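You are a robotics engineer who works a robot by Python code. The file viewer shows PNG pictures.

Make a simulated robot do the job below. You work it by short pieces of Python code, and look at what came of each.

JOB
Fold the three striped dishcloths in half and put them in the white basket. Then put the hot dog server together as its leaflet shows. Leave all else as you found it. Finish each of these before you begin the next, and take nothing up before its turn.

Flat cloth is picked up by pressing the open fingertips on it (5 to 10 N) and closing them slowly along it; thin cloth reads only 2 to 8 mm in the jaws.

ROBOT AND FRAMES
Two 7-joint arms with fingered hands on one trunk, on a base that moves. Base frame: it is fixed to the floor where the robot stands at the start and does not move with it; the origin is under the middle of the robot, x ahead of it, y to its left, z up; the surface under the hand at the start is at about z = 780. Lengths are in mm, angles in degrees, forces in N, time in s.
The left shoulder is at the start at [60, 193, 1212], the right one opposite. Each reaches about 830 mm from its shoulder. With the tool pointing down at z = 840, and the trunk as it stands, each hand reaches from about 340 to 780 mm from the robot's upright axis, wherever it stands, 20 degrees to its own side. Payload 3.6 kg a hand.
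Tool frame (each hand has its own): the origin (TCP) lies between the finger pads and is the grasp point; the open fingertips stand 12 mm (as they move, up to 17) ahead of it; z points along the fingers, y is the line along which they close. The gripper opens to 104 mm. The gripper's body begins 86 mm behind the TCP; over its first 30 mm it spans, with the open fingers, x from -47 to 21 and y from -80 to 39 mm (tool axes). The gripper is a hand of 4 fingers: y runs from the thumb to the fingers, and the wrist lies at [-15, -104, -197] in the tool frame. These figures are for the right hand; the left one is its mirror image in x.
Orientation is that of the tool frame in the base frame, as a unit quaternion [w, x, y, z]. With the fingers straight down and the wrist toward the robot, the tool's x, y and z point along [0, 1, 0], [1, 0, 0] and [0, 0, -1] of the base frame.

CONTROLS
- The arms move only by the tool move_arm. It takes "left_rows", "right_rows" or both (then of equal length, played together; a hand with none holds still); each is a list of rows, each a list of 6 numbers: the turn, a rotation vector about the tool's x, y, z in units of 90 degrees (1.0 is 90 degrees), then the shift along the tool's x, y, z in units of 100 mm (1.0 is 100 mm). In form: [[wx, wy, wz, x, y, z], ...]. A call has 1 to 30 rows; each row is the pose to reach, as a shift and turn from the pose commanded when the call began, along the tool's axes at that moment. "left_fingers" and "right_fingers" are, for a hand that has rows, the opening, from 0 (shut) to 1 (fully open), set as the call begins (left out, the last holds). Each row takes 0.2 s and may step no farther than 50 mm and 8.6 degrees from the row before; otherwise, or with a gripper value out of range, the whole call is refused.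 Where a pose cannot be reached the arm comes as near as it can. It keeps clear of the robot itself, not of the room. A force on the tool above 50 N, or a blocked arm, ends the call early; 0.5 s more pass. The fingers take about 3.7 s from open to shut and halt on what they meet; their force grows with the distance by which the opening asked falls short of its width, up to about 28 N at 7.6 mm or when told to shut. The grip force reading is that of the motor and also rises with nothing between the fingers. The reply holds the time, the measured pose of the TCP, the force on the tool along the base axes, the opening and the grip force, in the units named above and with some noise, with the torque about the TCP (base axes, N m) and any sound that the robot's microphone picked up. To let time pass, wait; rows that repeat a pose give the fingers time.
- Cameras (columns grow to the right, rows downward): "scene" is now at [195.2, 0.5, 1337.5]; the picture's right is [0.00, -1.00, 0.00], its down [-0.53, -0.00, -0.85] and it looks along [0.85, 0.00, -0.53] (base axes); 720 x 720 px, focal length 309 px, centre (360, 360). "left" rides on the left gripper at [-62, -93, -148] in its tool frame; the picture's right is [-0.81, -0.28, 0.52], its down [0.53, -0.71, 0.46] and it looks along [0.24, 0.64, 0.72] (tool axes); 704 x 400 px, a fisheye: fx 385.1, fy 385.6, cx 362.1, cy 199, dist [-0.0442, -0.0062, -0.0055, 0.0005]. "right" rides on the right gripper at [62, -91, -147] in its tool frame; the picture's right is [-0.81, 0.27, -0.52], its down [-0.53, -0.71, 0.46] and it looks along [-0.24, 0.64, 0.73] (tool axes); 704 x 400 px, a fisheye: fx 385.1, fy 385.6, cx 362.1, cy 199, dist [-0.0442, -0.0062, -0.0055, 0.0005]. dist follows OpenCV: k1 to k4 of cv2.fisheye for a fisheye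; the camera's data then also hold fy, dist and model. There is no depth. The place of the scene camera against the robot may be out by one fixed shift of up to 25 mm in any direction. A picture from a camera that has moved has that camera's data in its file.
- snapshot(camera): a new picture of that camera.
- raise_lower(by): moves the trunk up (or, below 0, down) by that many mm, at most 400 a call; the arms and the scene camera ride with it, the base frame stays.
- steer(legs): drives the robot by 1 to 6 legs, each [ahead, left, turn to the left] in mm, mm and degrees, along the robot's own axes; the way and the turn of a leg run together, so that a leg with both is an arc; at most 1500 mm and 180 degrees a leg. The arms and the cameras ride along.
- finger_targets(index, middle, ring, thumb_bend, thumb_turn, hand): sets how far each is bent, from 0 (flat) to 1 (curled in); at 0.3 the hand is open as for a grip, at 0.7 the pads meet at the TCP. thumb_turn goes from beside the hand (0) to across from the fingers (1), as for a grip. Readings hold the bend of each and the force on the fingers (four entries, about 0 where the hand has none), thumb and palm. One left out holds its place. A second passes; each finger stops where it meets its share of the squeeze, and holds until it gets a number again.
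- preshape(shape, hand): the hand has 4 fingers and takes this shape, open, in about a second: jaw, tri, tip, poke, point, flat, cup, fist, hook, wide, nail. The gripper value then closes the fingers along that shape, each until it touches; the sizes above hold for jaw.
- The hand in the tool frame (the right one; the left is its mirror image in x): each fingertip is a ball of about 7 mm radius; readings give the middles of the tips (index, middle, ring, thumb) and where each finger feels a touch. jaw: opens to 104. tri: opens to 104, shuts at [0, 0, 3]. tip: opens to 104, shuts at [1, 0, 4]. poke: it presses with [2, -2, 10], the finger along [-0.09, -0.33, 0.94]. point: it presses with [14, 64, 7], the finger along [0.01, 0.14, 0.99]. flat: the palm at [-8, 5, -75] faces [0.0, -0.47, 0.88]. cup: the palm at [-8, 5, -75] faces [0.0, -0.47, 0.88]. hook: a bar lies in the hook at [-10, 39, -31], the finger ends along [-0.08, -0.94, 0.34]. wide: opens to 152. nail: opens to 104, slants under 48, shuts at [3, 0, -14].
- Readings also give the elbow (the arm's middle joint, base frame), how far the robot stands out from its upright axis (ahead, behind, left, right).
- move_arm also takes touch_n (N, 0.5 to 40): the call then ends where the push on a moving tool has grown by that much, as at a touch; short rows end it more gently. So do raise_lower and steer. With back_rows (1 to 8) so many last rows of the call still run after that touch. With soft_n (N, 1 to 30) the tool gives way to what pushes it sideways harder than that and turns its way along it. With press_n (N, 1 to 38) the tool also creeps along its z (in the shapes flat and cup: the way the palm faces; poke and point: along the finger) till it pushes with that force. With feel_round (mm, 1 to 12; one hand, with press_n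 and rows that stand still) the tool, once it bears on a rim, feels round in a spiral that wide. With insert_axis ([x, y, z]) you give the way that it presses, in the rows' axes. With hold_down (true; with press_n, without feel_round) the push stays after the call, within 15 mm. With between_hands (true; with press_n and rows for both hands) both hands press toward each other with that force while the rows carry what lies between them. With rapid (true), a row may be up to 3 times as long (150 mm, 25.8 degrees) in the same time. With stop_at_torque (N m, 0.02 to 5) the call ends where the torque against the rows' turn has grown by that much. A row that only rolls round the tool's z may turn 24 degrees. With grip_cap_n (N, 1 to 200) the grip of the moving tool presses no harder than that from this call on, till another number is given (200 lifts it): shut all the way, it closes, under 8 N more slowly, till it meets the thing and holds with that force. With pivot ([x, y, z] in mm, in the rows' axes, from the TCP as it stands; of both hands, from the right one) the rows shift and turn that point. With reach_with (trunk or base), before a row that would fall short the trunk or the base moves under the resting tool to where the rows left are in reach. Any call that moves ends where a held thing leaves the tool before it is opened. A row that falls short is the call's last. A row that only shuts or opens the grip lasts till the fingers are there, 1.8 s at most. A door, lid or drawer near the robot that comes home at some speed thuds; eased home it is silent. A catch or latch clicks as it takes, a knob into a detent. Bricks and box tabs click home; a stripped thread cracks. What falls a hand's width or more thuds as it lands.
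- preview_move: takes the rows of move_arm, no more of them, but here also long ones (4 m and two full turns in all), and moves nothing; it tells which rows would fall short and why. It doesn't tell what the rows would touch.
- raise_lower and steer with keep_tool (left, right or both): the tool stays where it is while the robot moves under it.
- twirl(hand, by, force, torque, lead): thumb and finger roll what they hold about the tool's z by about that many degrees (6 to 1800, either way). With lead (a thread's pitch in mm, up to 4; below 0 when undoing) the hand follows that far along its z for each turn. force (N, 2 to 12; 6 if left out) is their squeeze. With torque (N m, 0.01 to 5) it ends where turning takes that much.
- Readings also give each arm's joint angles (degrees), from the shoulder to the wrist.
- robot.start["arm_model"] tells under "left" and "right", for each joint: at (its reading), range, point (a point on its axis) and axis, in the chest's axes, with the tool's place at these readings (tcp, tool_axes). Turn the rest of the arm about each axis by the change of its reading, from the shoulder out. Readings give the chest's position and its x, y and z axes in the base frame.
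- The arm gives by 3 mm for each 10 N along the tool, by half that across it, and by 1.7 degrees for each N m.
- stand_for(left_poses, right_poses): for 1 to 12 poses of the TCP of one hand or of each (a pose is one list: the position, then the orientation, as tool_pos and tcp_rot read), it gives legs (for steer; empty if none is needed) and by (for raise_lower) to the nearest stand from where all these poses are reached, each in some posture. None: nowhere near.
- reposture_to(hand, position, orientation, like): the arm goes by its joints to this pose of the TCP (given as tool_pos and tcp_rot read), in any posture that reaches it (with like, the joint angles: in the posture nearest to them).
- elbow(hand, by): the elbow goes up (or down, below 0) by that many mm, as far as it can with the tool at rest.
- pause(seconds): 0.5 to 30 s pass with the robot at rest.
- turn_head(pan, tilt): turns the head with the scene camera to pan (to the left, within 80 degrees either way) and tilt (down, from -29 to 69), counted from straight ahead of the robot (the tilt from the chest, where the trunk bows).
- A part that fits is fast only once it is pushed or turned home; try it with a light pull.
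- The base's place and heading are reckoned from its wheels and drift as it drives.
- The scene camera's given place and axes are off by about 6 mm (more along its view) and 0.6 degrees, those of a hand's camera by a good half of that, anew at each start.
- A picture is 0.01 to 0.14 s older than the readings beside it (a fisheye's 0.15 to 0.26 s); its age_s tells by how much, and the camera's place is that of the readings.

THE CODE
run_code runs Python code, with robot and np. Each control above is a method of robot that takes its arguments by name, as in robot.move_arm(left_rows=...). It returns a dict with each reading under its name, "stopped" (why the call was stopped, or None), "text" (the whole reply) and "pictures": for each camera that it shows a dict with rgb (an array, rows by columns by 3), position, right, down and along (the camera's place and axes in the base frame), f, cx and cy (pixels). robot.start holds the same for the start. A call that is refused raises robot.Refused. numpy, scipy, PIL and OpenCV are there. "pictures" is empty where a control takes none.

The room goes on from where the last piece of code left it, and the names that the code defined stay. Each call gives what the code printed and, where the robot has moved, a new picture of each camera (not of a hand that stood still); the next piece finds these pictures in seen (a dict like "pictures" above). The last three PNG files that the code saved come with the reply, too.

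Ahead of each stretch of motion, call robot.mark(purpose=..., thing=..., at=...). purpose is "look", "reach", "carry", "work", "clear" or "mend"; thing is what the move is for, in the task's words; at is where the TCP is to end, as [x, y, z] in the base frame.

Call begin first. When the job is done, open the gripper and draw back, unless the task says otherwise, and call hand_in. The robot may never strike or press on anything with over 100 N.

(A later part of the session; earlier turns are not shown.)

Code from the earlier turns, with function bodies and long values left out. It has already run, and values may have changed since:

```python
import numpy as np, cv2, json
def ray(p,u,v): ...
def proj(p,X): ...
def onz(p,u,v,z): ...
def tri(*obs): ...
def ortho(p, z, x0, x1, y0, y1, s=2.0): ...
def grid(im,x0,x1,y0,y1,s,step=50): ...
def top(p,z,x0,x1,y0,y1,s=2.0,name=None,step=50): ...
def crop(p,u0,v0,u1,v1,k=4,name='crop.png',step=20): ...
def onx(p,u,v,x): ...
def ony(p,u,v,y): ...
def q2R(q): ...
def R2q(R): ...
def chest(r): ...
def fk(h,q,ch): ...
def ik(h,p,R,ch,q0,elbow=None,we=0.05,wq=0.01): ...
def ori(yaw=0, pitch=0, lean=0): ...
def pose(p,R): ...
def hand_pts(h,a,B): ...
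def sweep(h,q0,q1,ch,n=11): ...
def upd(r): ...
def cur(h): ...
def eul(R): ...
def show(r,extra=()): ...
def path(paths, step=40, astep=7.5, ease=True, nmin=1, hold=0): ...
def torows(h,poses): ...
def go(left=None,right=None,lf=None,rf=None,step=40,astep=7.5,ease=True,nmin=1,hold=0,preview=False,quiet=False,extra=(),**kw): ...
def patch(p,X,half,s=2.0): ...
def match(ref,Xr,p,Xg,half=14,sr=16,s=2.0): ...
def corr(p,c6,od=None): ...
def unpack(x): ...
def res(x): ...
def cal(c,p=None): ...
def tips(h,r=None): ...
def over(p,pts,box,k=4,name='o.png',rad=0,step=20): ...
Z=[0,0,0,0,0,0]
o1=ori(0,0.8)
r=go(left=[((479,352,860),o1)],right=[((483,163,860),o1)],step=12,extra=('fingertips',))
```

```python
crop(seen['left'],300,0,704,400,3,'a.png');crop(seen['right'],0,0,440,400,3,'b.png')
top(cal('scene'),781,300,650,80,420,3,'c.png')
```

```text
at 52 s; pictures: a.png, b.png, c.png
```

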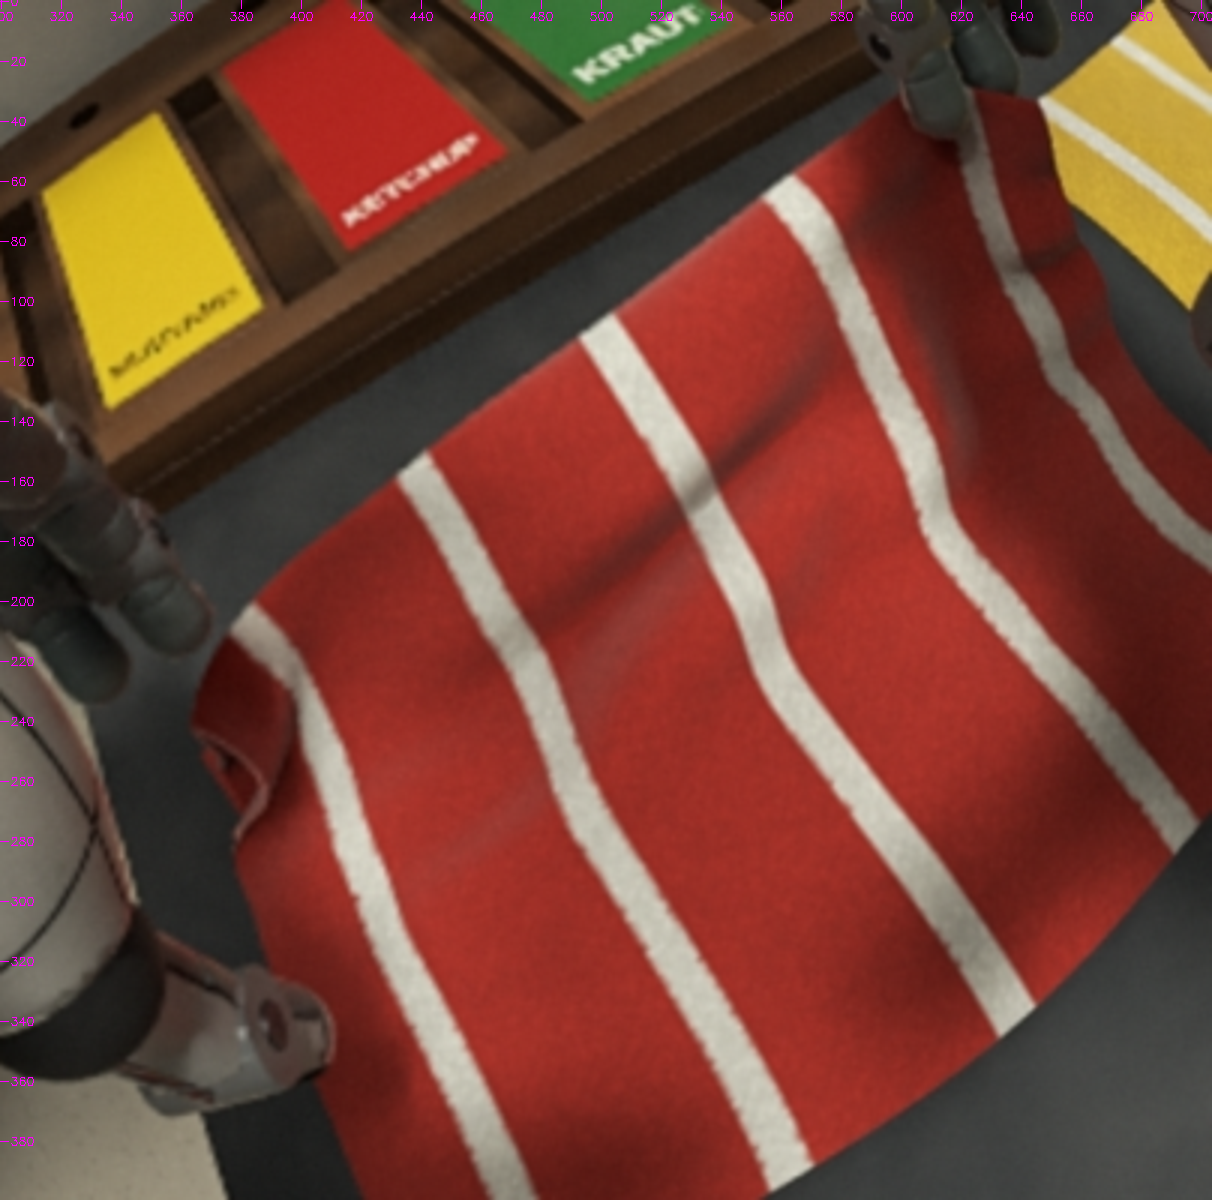

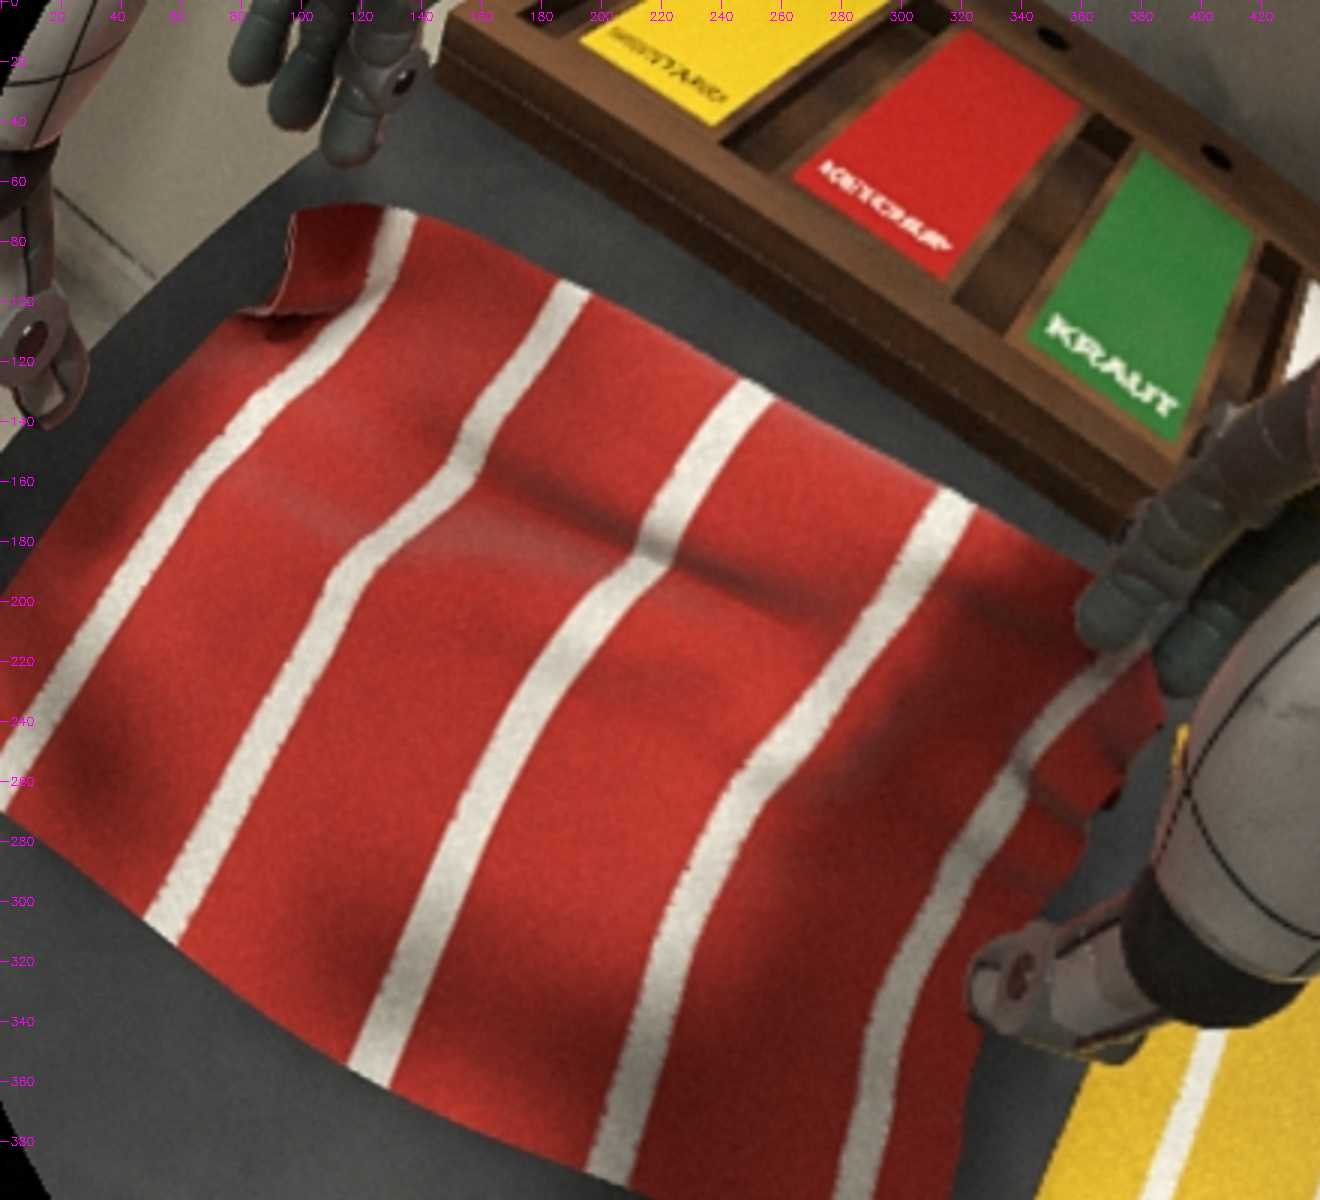

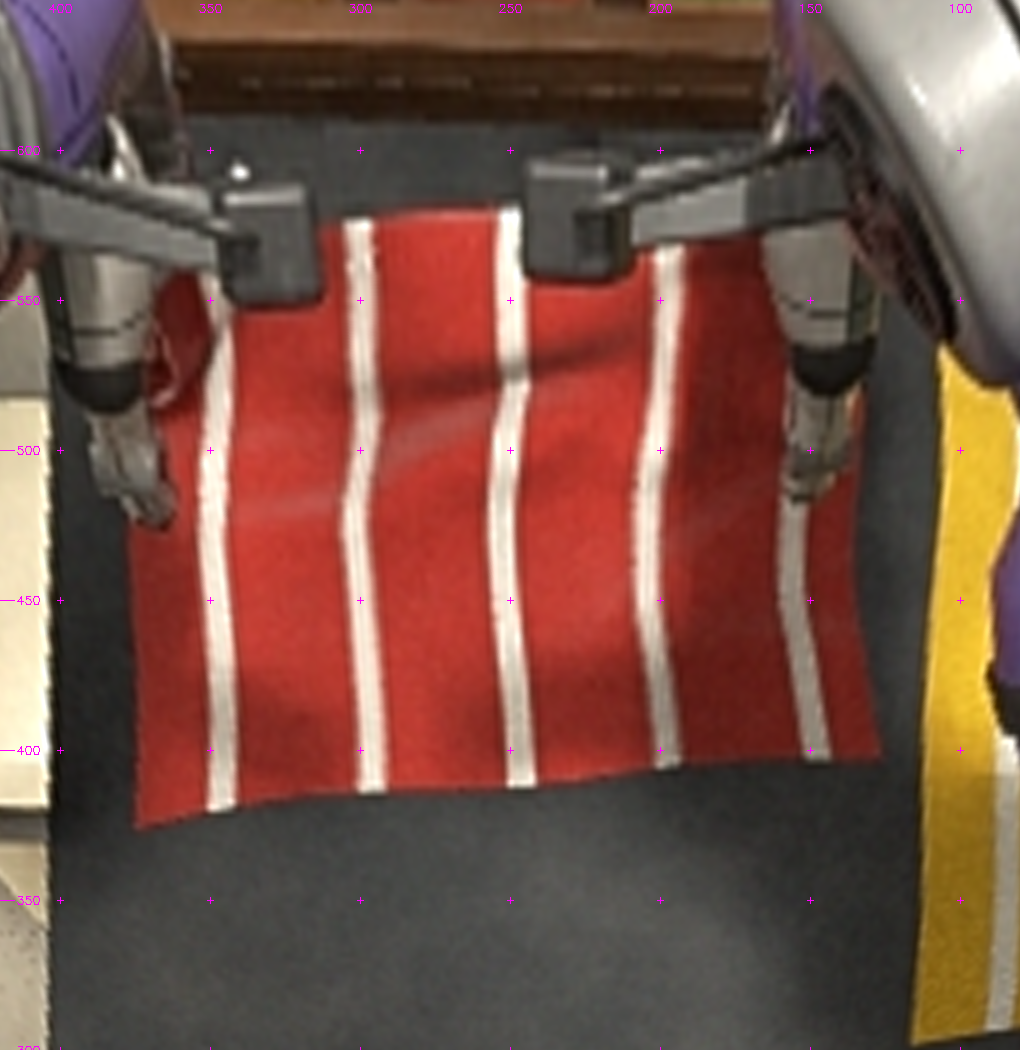

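```python
Lc,Rc=cal('left'),cal('right')
for n,a,b in [('s1',(380,205),(133,69)),('s2',(437,154),(191,95)),('s3',(498,108),(252,129)),('s4',(559,61),(319,164)),('v3',(531,162),(218,184)),('v2',(473,216),(154,155)),('k5',(638,90),(339,255)),('edge',(645,33),(387,240)),('near3',(638,339),(122,358)),('near2',(563,392),(53,310)),('curl',(379,280),(77,104))]:
    print(n,tri((Lc,*a),(Rc,*b)))
```

```text
s1 (array([537.5, 341.6, 818.8]), array([1.8, 1.8]))
s2 (array([543.5, 293.9, 822.7]), array([2.1, 2.1]))
s3 (array([542.3, 246.6, 828.9]), array([2.1, 2.1]))
s4 (array([532.7, 201.6, 845.6]), array([1.8, 1.8]))
v3 (array([513.3, 246.5, 802.4]), array([2.9, 2.9]))
v2 (array([511.8, 295.6, 789.2]), array([2.4, 2.4]))
k5 (array([502.8, 162.1, 819.8]), array([1., 1.]))
edge (array([501.1, 154.3, 861.2]), array([2.6, 2.6]))
near3 (array([390.7, 245.1, 786.6]), array([0.9, 0.9]))
near2 (array([388.6, 295.3, 781.4]), array([0.6, 0.6]))
curl (array([507.7, 371.1, 788.5]), array([1.8, 1.8]))
at 52 s; pictures: none, as the robot has not moved
```

```python
robot.mark(purpose='mend',thing='red dishcloth',at=[445,170,850])
r=go(left=[((465,348,872),o1),((435,342,860),o1)],right=[((470,163,878),o1),((445,163,866),o1)],step=12,extra=('fingertips',))
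```

```text
t 53.3 stopped None | base [-40.7, 214.1, 0.3] chest [2.3, 217.7, 1220.2] out [550.0, 260.0, 470.0, 320.0]
  left [435.1, 342.0, 860.7] ypl [ 0.   0.6 -0.1] F [0.1, -0.1, -0.1] w 64.1 g 0.0 elb [216.0, 622.0, 1089.0] q [81, 48, -83, 120, 26, -76, 78]
      fingertips [[-5.8, 37.7, 4.2], [10.7, 37.8, 4.7], [26.4, 38.7, 0.7], [-0.2, -39.2, 3.1]]
  right [445.2, 162.8, 866.1] ypl [ 0.   0.8 -0.3] F [-0.2, 0.3, -0.1] w 58.5 g 0.0 elb [150.0, -32.0, 932.0] q [44, 14, -36, 115, 0, -93, 38]
      fingertips [[5.9, 35.5, 3.7], [-11.2, 36.7, 3.7], [-28.2, 36.3, 0.1], [-0.2, -36.9, 1.9]]
  * left joints allow a turn about the tool's z of [230.0, -100.0]
  * right joints allow a turn about the tool's z of [60.0, -230.0]
at 54 s; pictures: scene, right, left
```

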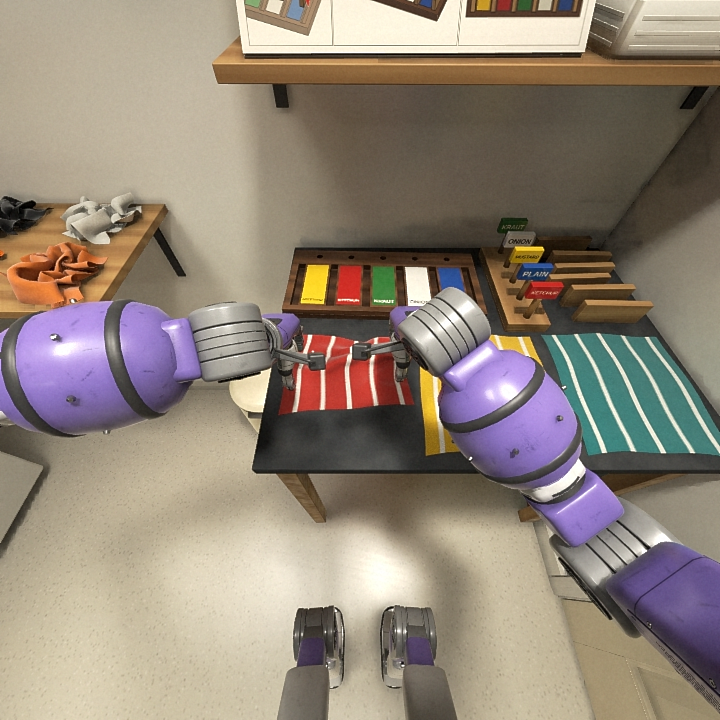

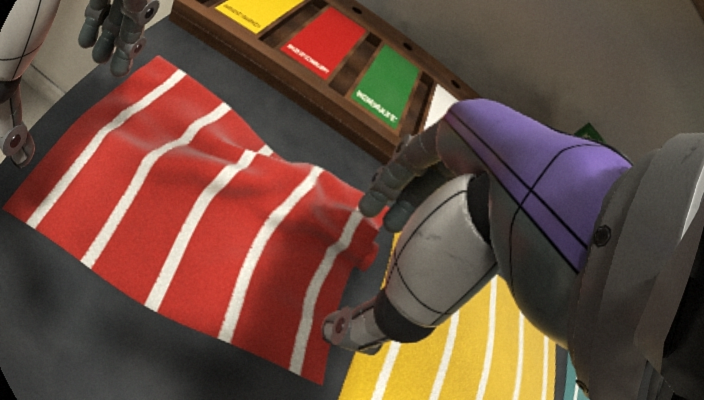

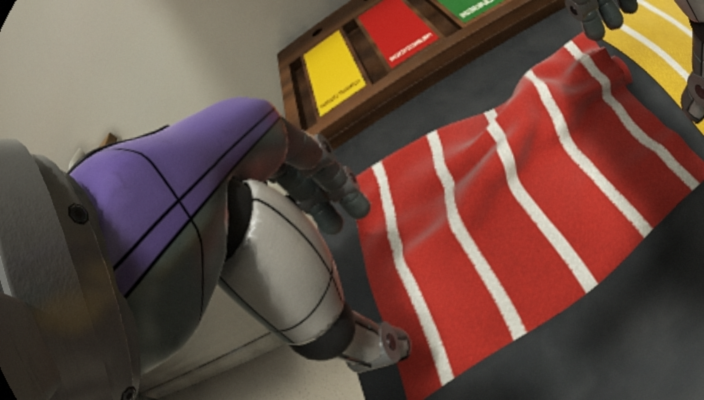

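```python
crop(seen['left'],330,0,704,400,3,'a.png');crop(seen['right'],0,0,440,400,3,'b.png')
top(cal('scene'),781,300,650,80,420,3,'c.png')
```

```text
at 54 s; pictures: a.png, b.png, c.png
```

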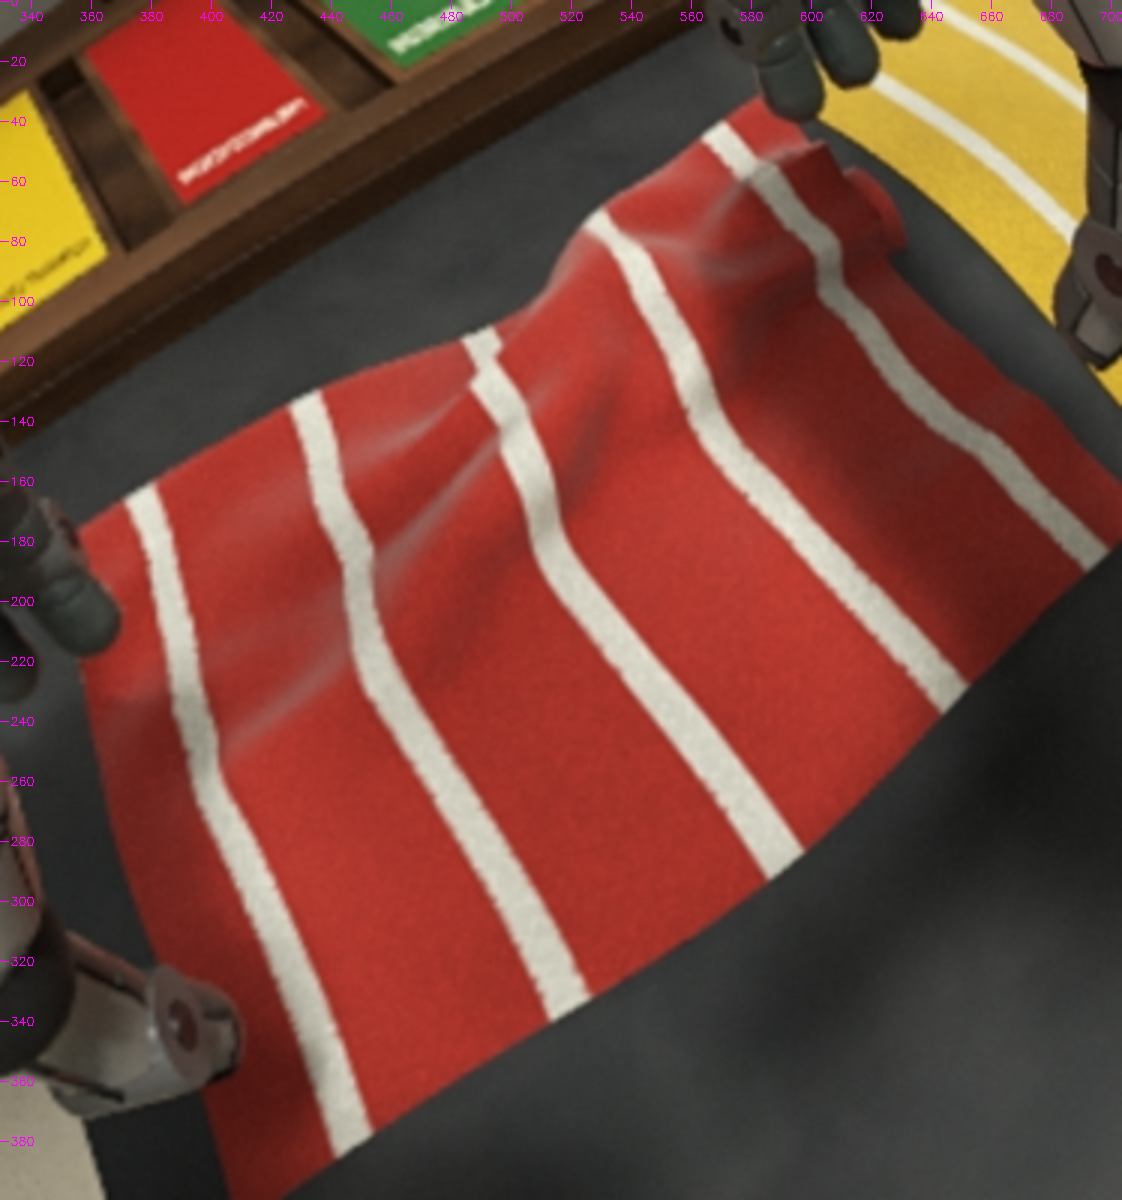

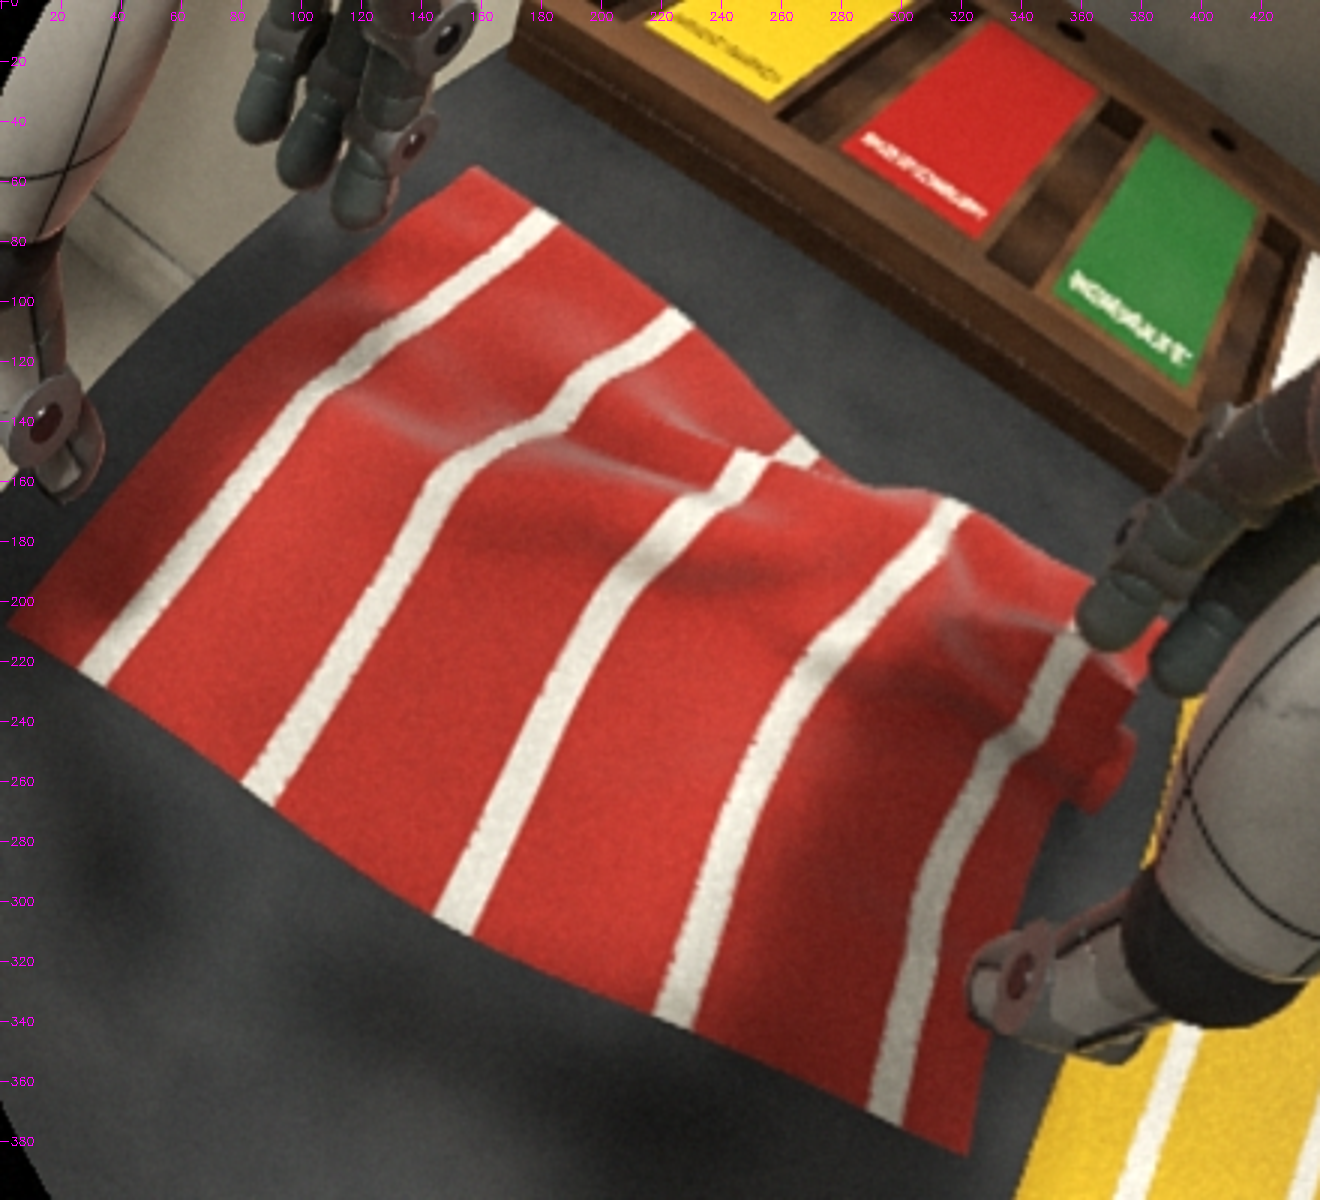

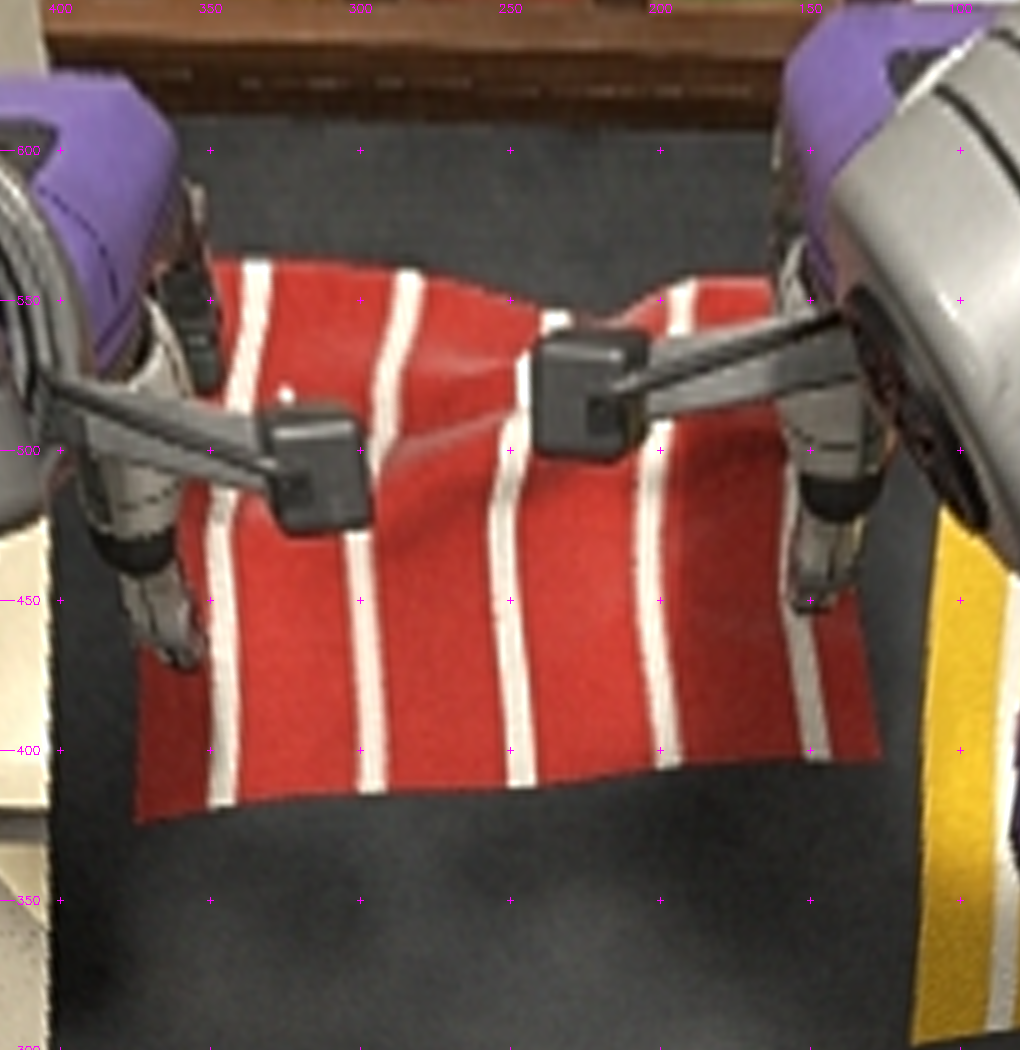

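```python
Lc,Rc=cal('left'),cal('right')
def stripe3d(ptsL,ptsR):
    # match polyline of the right picture to points of the left by least ray distance
    R=np.array(ptsR,float);t=np.linspace(0,len(R)-1,200);RR=np.c_[np.interp(t,range(len(R)),R[:,0]),np.interp(t,range(len(R)),R[:,1])]
    out=[]
    for a in ptsL:
        c=[tri((Lc,*a),(Rc,*b)) for b in RR];i=np.argmin([x[1][0] for x in c]);out.append(c[i][0])
    return np.array(out)
for n,a,b in [('s1',(377,162),(182,71)),('s2',(432,132),(227,105)),('s3',(490,111),(268,148)),('s3b',(491,125),(249,151)),('s4',(528,73),(318,168)),('k2',(452,222),(150,158)),('k1',(399,262),(103,132)),('n1',(447,381),(31,225)),('n2',(519,336),(86,264)),('n3',(591,288),(151,308)),('n4',(648,233),(224,340)),('n5',(695,186),(295,372)),('tab',(624,70),(370,255)),('e',(604,48),(378,229))]:
    print(n,tri((Lc,*a),(Rc,*b)))
```

```text
s1 (array([545.2, 326.8, 803.8]), array([1.8, 1.8]))
s2 (array([545.6, 280. , 798.3]), array([1.4, 1.4]))
s3 (array([536.8, 234. , 792.4]), array([1.4, 1.4]))
s3b (array([510.9, 243.2, 809.1]), array([1.4, 1.4]))
s4 (array([535.6, 194.4, 805.8]), array([1.5, 1.5]))
k2 (array([473.5, 299.9, 791.8]), array([2., 2.]))
k1 (array([472.5, 346. , 784. ]), array([2.1, 2.1]))
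n1 (array([385.5, 349.1, 772.5]), array([0.9, 0.9]))
n2 (array([389.4, 295.8, 778.9]), array([0.9, 0.9]))
n3 (array([390.1, 244.8, 783.4]), array([1., 1.]))
n4 (array([395.2, 197.4, 789.3]), array([0.9, 0.9]))
n5 (array([397.1, 150.2, 791.7]), array([1.1, 1.1]))
tab (array([494.5, 131.7, 801.2]), array([0.1, 0.1]))
e (array([508.2, 138.1, 815.8]), array([0.8, 0.8]))
at 54 s; pictures: none, as the robot has not moved
```

```python
robot.mark(purpose='reach',thing='red dishcloth',at=[442,162,792])
o1=ori(0,0.4)
r=go(left=[((429,343,820),o1),((429,343,797),o1)],right=[((442,162,820),o1),((442,162,797),o1)],lf=0.56,rf=0.56,step=20,quiet=True)
r=upd(robot.move_arm(left_rows=[Z]*5,right_rows=[Z]*5,press_n=6));show(r,('moment',))
robot.mark(purpose='work',thing='red dishcloth',at=[442,162,792])
r=upd(robot.move_arm(left_rows=[Z]*2,right_rows=[Z]*2,press_n=6,left_fingers=0.14,right_fingers=0.14,grip_cap_n=200));show(r,('moment','fingertips'))
```

```text
t 56.5 stopped None | base [-40.7, 214.1, 0.3] chest [1.4, 217.6, 1220.0] out [550.0, 260.0, 460.0, 320.0]
  left [429.7, 343.0, 792.7] ypl [0.2 0.5 0.2] F [-0.4, 0.6, 6.6] w 58.5 g 0.0 elb [206.0, 613.0, 1061.0] q [75, 46, -86, 113, 17, -69, 81]
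      moment [0.05, 0.06, 0.03]
  right [441.9, 161.7, 792.2] ypl [-0.2  0.5 -0. ] F [-0.4, -1.4, 6.6] w 58.0 g 0.0 elb [124.0, -38.0, 923.0] q [40, 15, -38, 107, -3, -80, 41]
      moment [-0.02, -0.03, -0.05]
  * left_mean force [-0.06, 0.27, 4.48]
  * right_mean force [-0.31, -0.44, 4.34]
  * left joints allow a turn about the tool's z of [50.0, -110.0]
  * right joints allow a turn about the tool's z of [60.0, -220.0]
t 58.8 stopped None | base [-40.6, 214.1, 0.3] chest [1.9, 217.9, 1220.1] out [530.0, 260.0, 460.0, 320.0]
  left [431.0, 344.4, 792.2] ypl [0.2 0.9 0.2] F [1.9, 2.7, 8.8] w 2.5 g 1.6 elb [205.0, 613.0, 1060.0] q [74, 46, -86, 113, 16, -69, 81]
      moment [-0.01, -0.01, 0.01]
      fingertips [[-5.5, 2.6, 3.4], [11.2, 5.9, 3.0], [26.6, 0.6, 0.5], [-0.1, -6.7, 0.9]]
  right [443.9, 161.7, 791.9] ypl [-0.2  0.8 -0. ] F [2.8, -0.7, 8.7] w 2.5 g 2.5 elb [124.0, -38.0, 923.0] q [40, 15, -38, 106, -3, -80, 41]
      moment [-0.02, -0.01, 0.01]
      fingertips [[4.8, 0.5, 4.3], [-11.1, 5.5, 4.1], [-28.2, -0.5, 1.4], [-0.3, -12.0, 2.2]]
  * left_mean force [1.91, 2.91, 9.38]
  * right_mean force [1.17, -1.73, 8.73]
  * left joints allow a turn about the tool's z of [50.0, -110.0]
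  * right joints allow a turn about the tool's z of [60.0, -220.0]
at 59 s; pictures: scene, right, left
```

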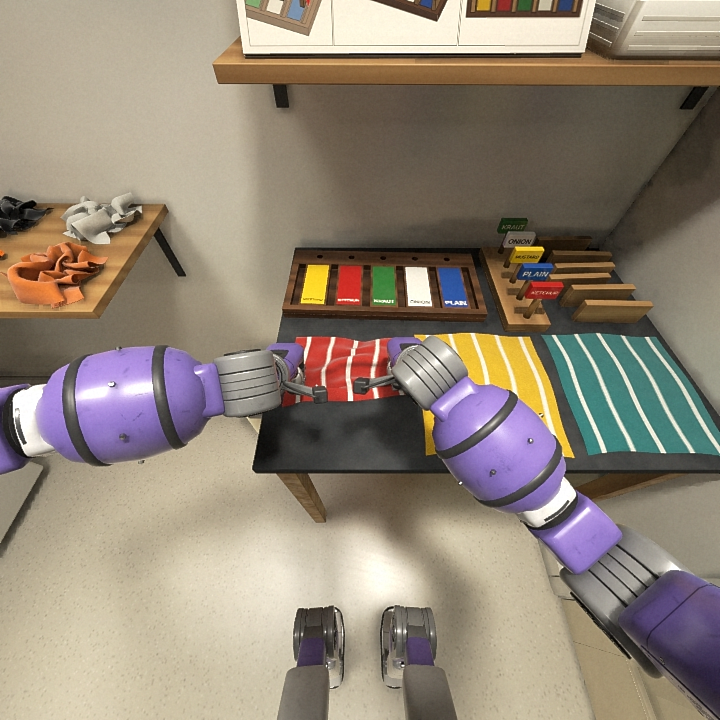

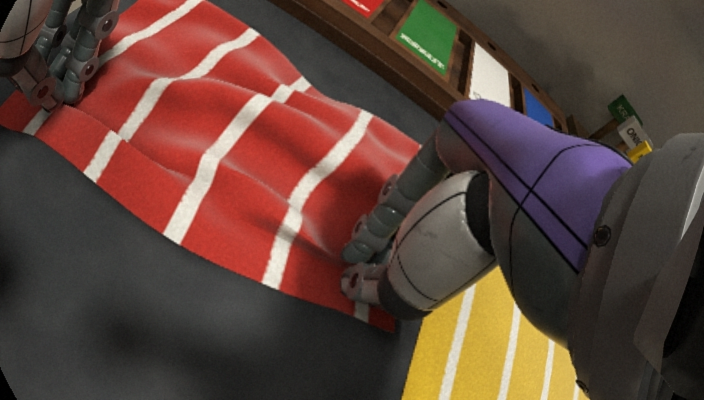

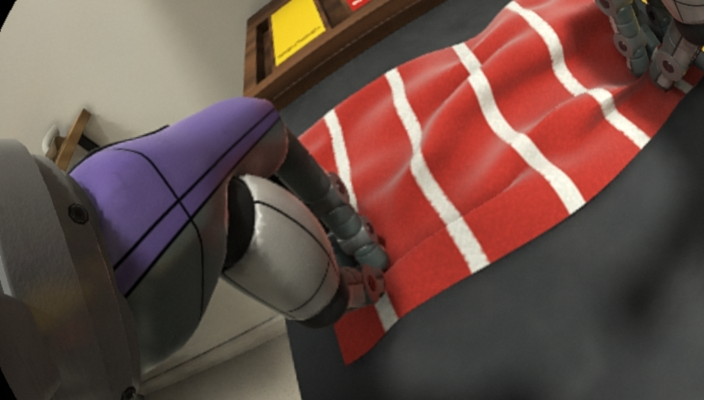

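```python
crop(seen['left'],300,0,704,400,3,'a.png');crop(seen['right'],0,0,440,400,3,'b.png')
top(cal('scene'),781,300,650,80,420,3,'c.png')
```

```text
at 59 s; pictures: a.png, b.png, c.png
```

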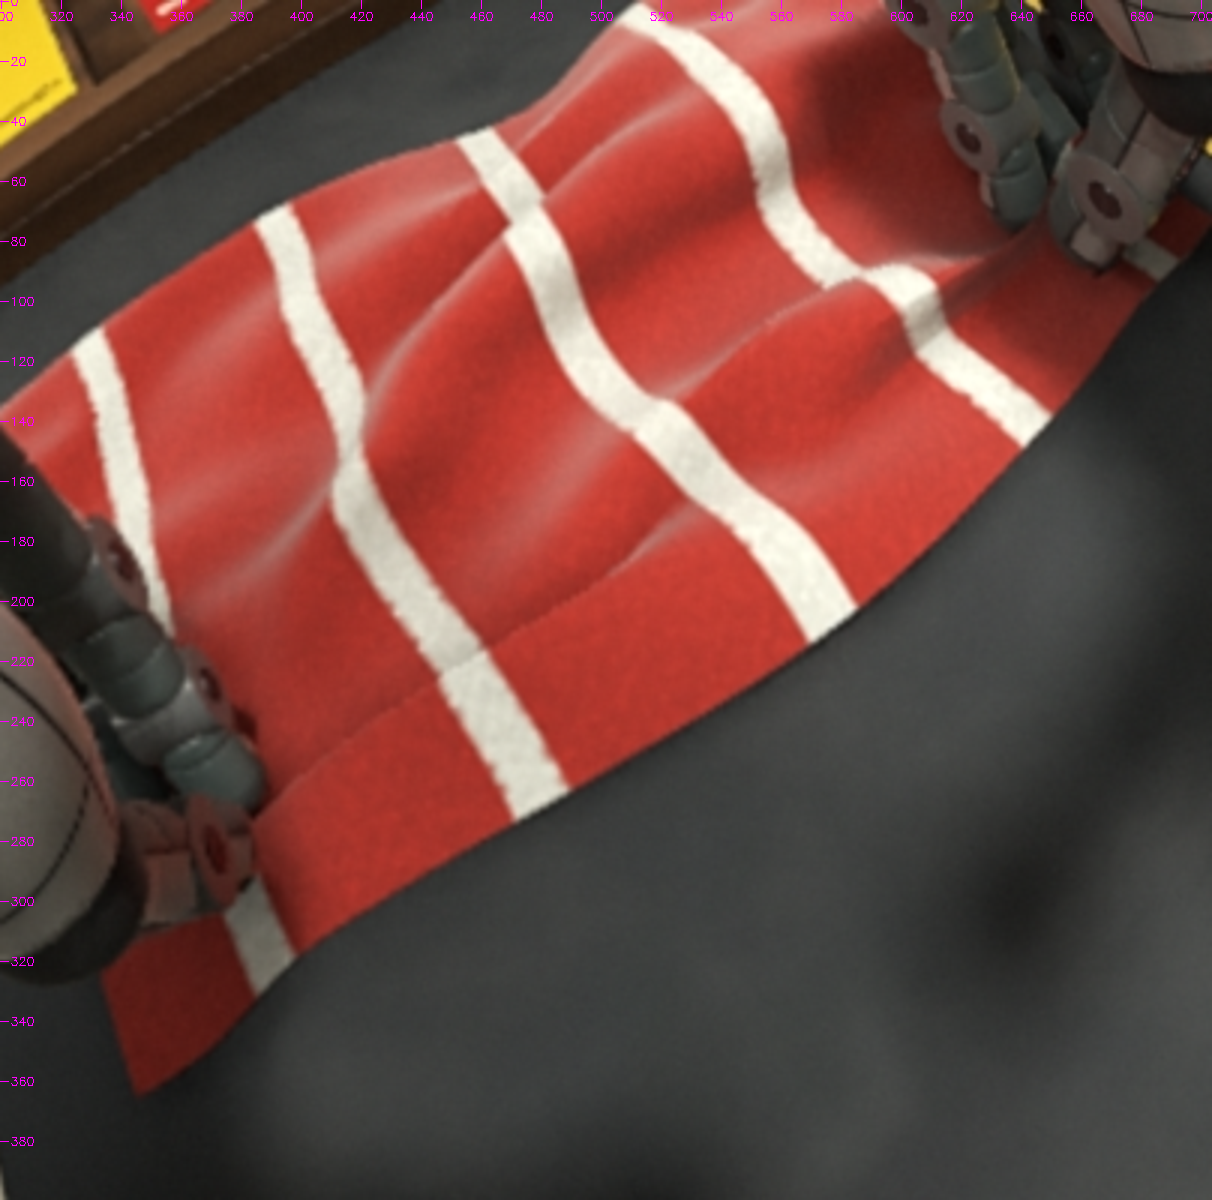

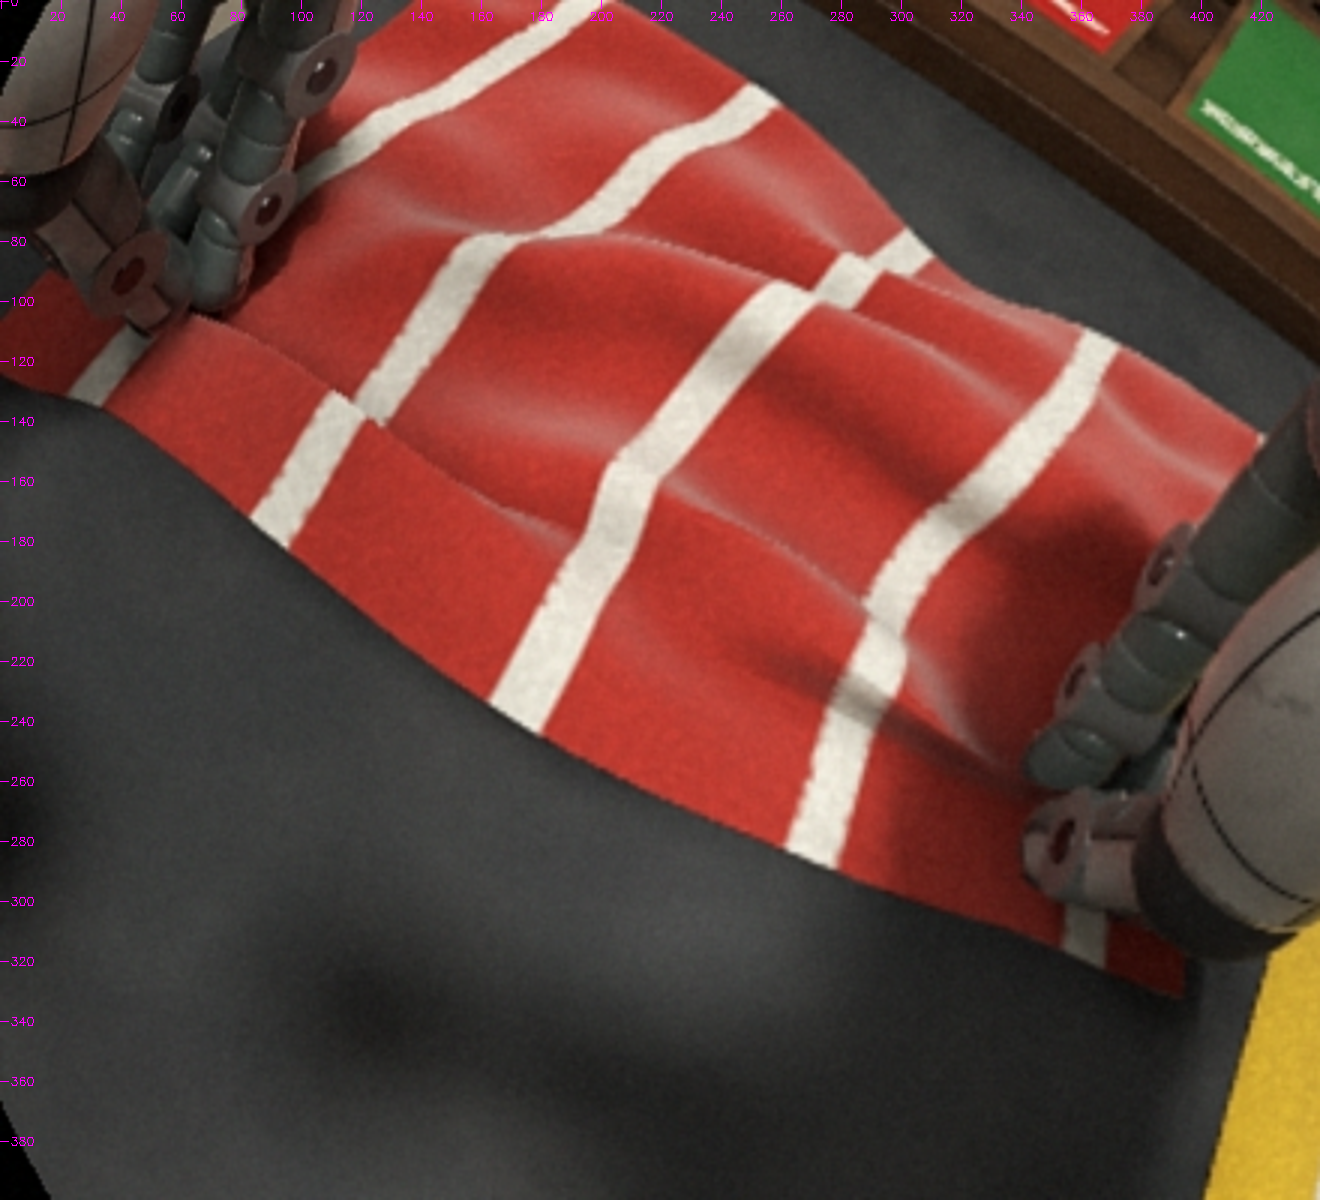

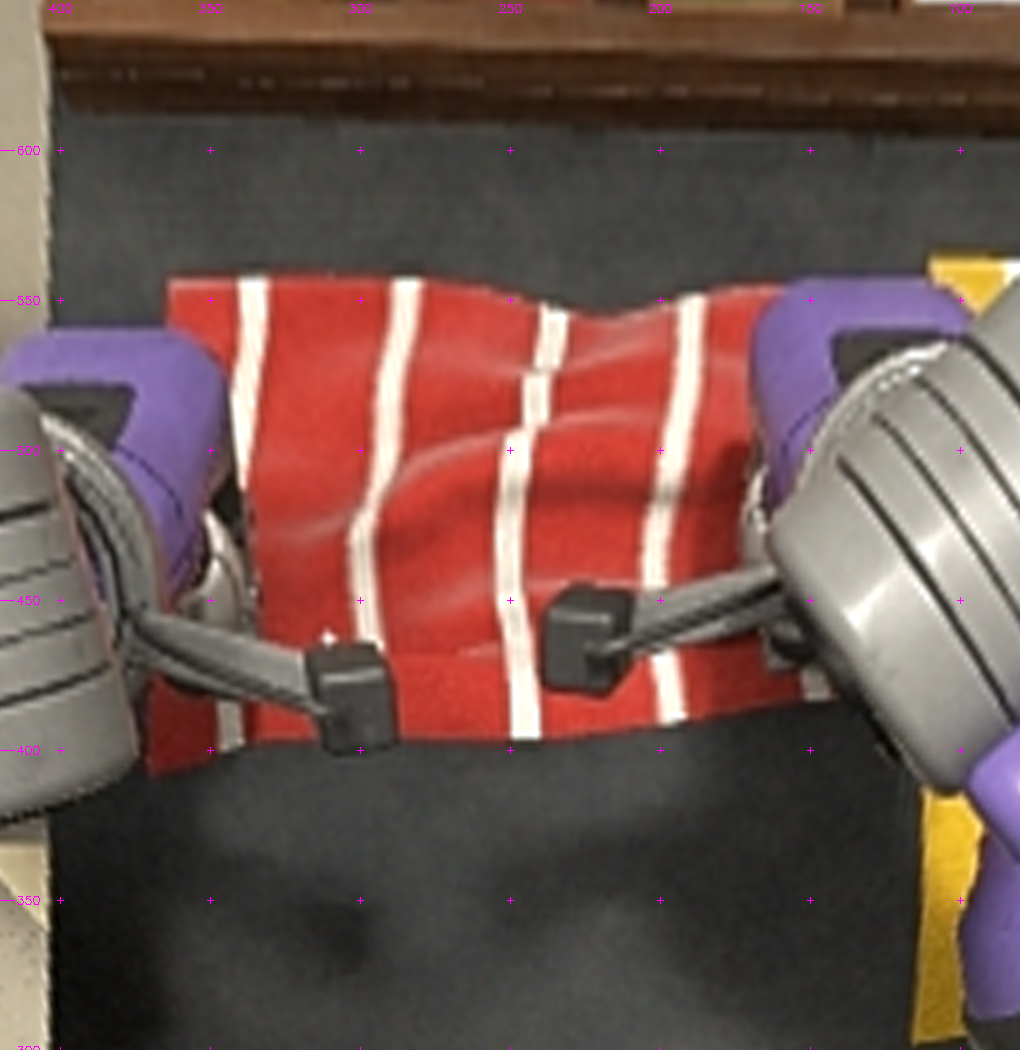

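```python
robot.mark(purpose='mend',thing='red dishcloth',at=[335,162,792])
pl,Rl=cur('left');pr,Rr=cur('right')
r=go(left=[(pl+[-95,2,0],Rl)],right=[(pr+[-108,2,0],Rr)],step=10,press_n=4,extra=('moment',))
```

```text
t 61.7 stopped None | base [-40.6, 214.1, 0.3] chest [2.6, 217.6, 1220.0] out [420.0, 260.0, 480.0, 350.0]
  left [336.0, 344.8, 792.8] ypl [-0.   0.6  0.3] F [3.0, 0.6, 3.9] w 0.3 g 0.5 elb [163.0, 636.0, 1048.0] q [65, 51, -88, 130, 5, -78, 88]
      moment [-0.02, 0.06, -0.03]
  right [336.6, 163.2, 792.8] ypl [-0.2  0.8  0.2] F [3.6, -0.3, 5.2] w 0.6 g 0.3 elb [43.0, -59.0, 911.0] q [24, 19, -42, 125, -13, -85, 46]
      moment [-0.06, -0.08, 0.02]
  * left joints allow a turn about the tool's z of [70.0, -50.0]
  * right joints allow a turn about the tool's z of [60.0, -270.0]
at 62 s; pictures: scene, right, left
```

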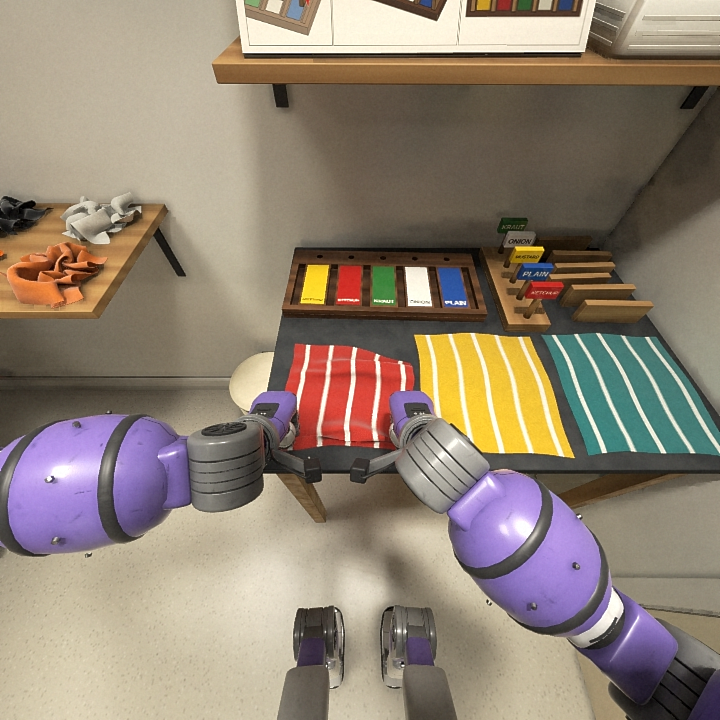

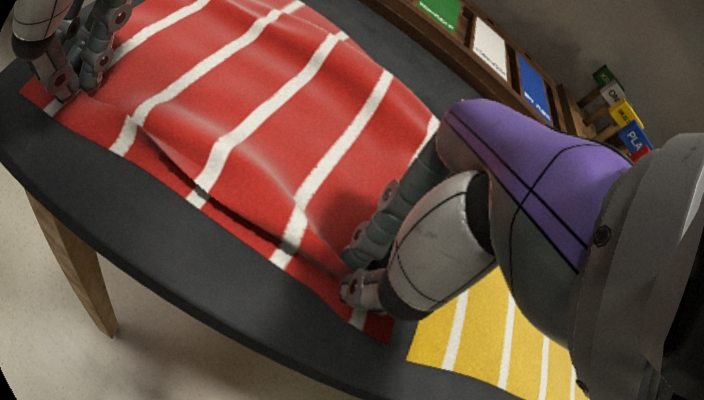

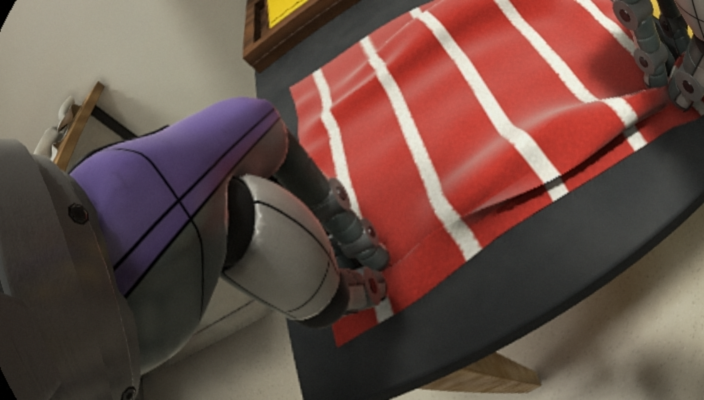

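```python
crop(seen['left'],280,0,704,400,3,'a.png');crop(seen['right'],0,0,460,400,3,'b.png')
top(cal('scene'),781,260,620,80,420,3,'c.png')
```

```text
at 62 s; pictures: a.png, b.png, c.png
```

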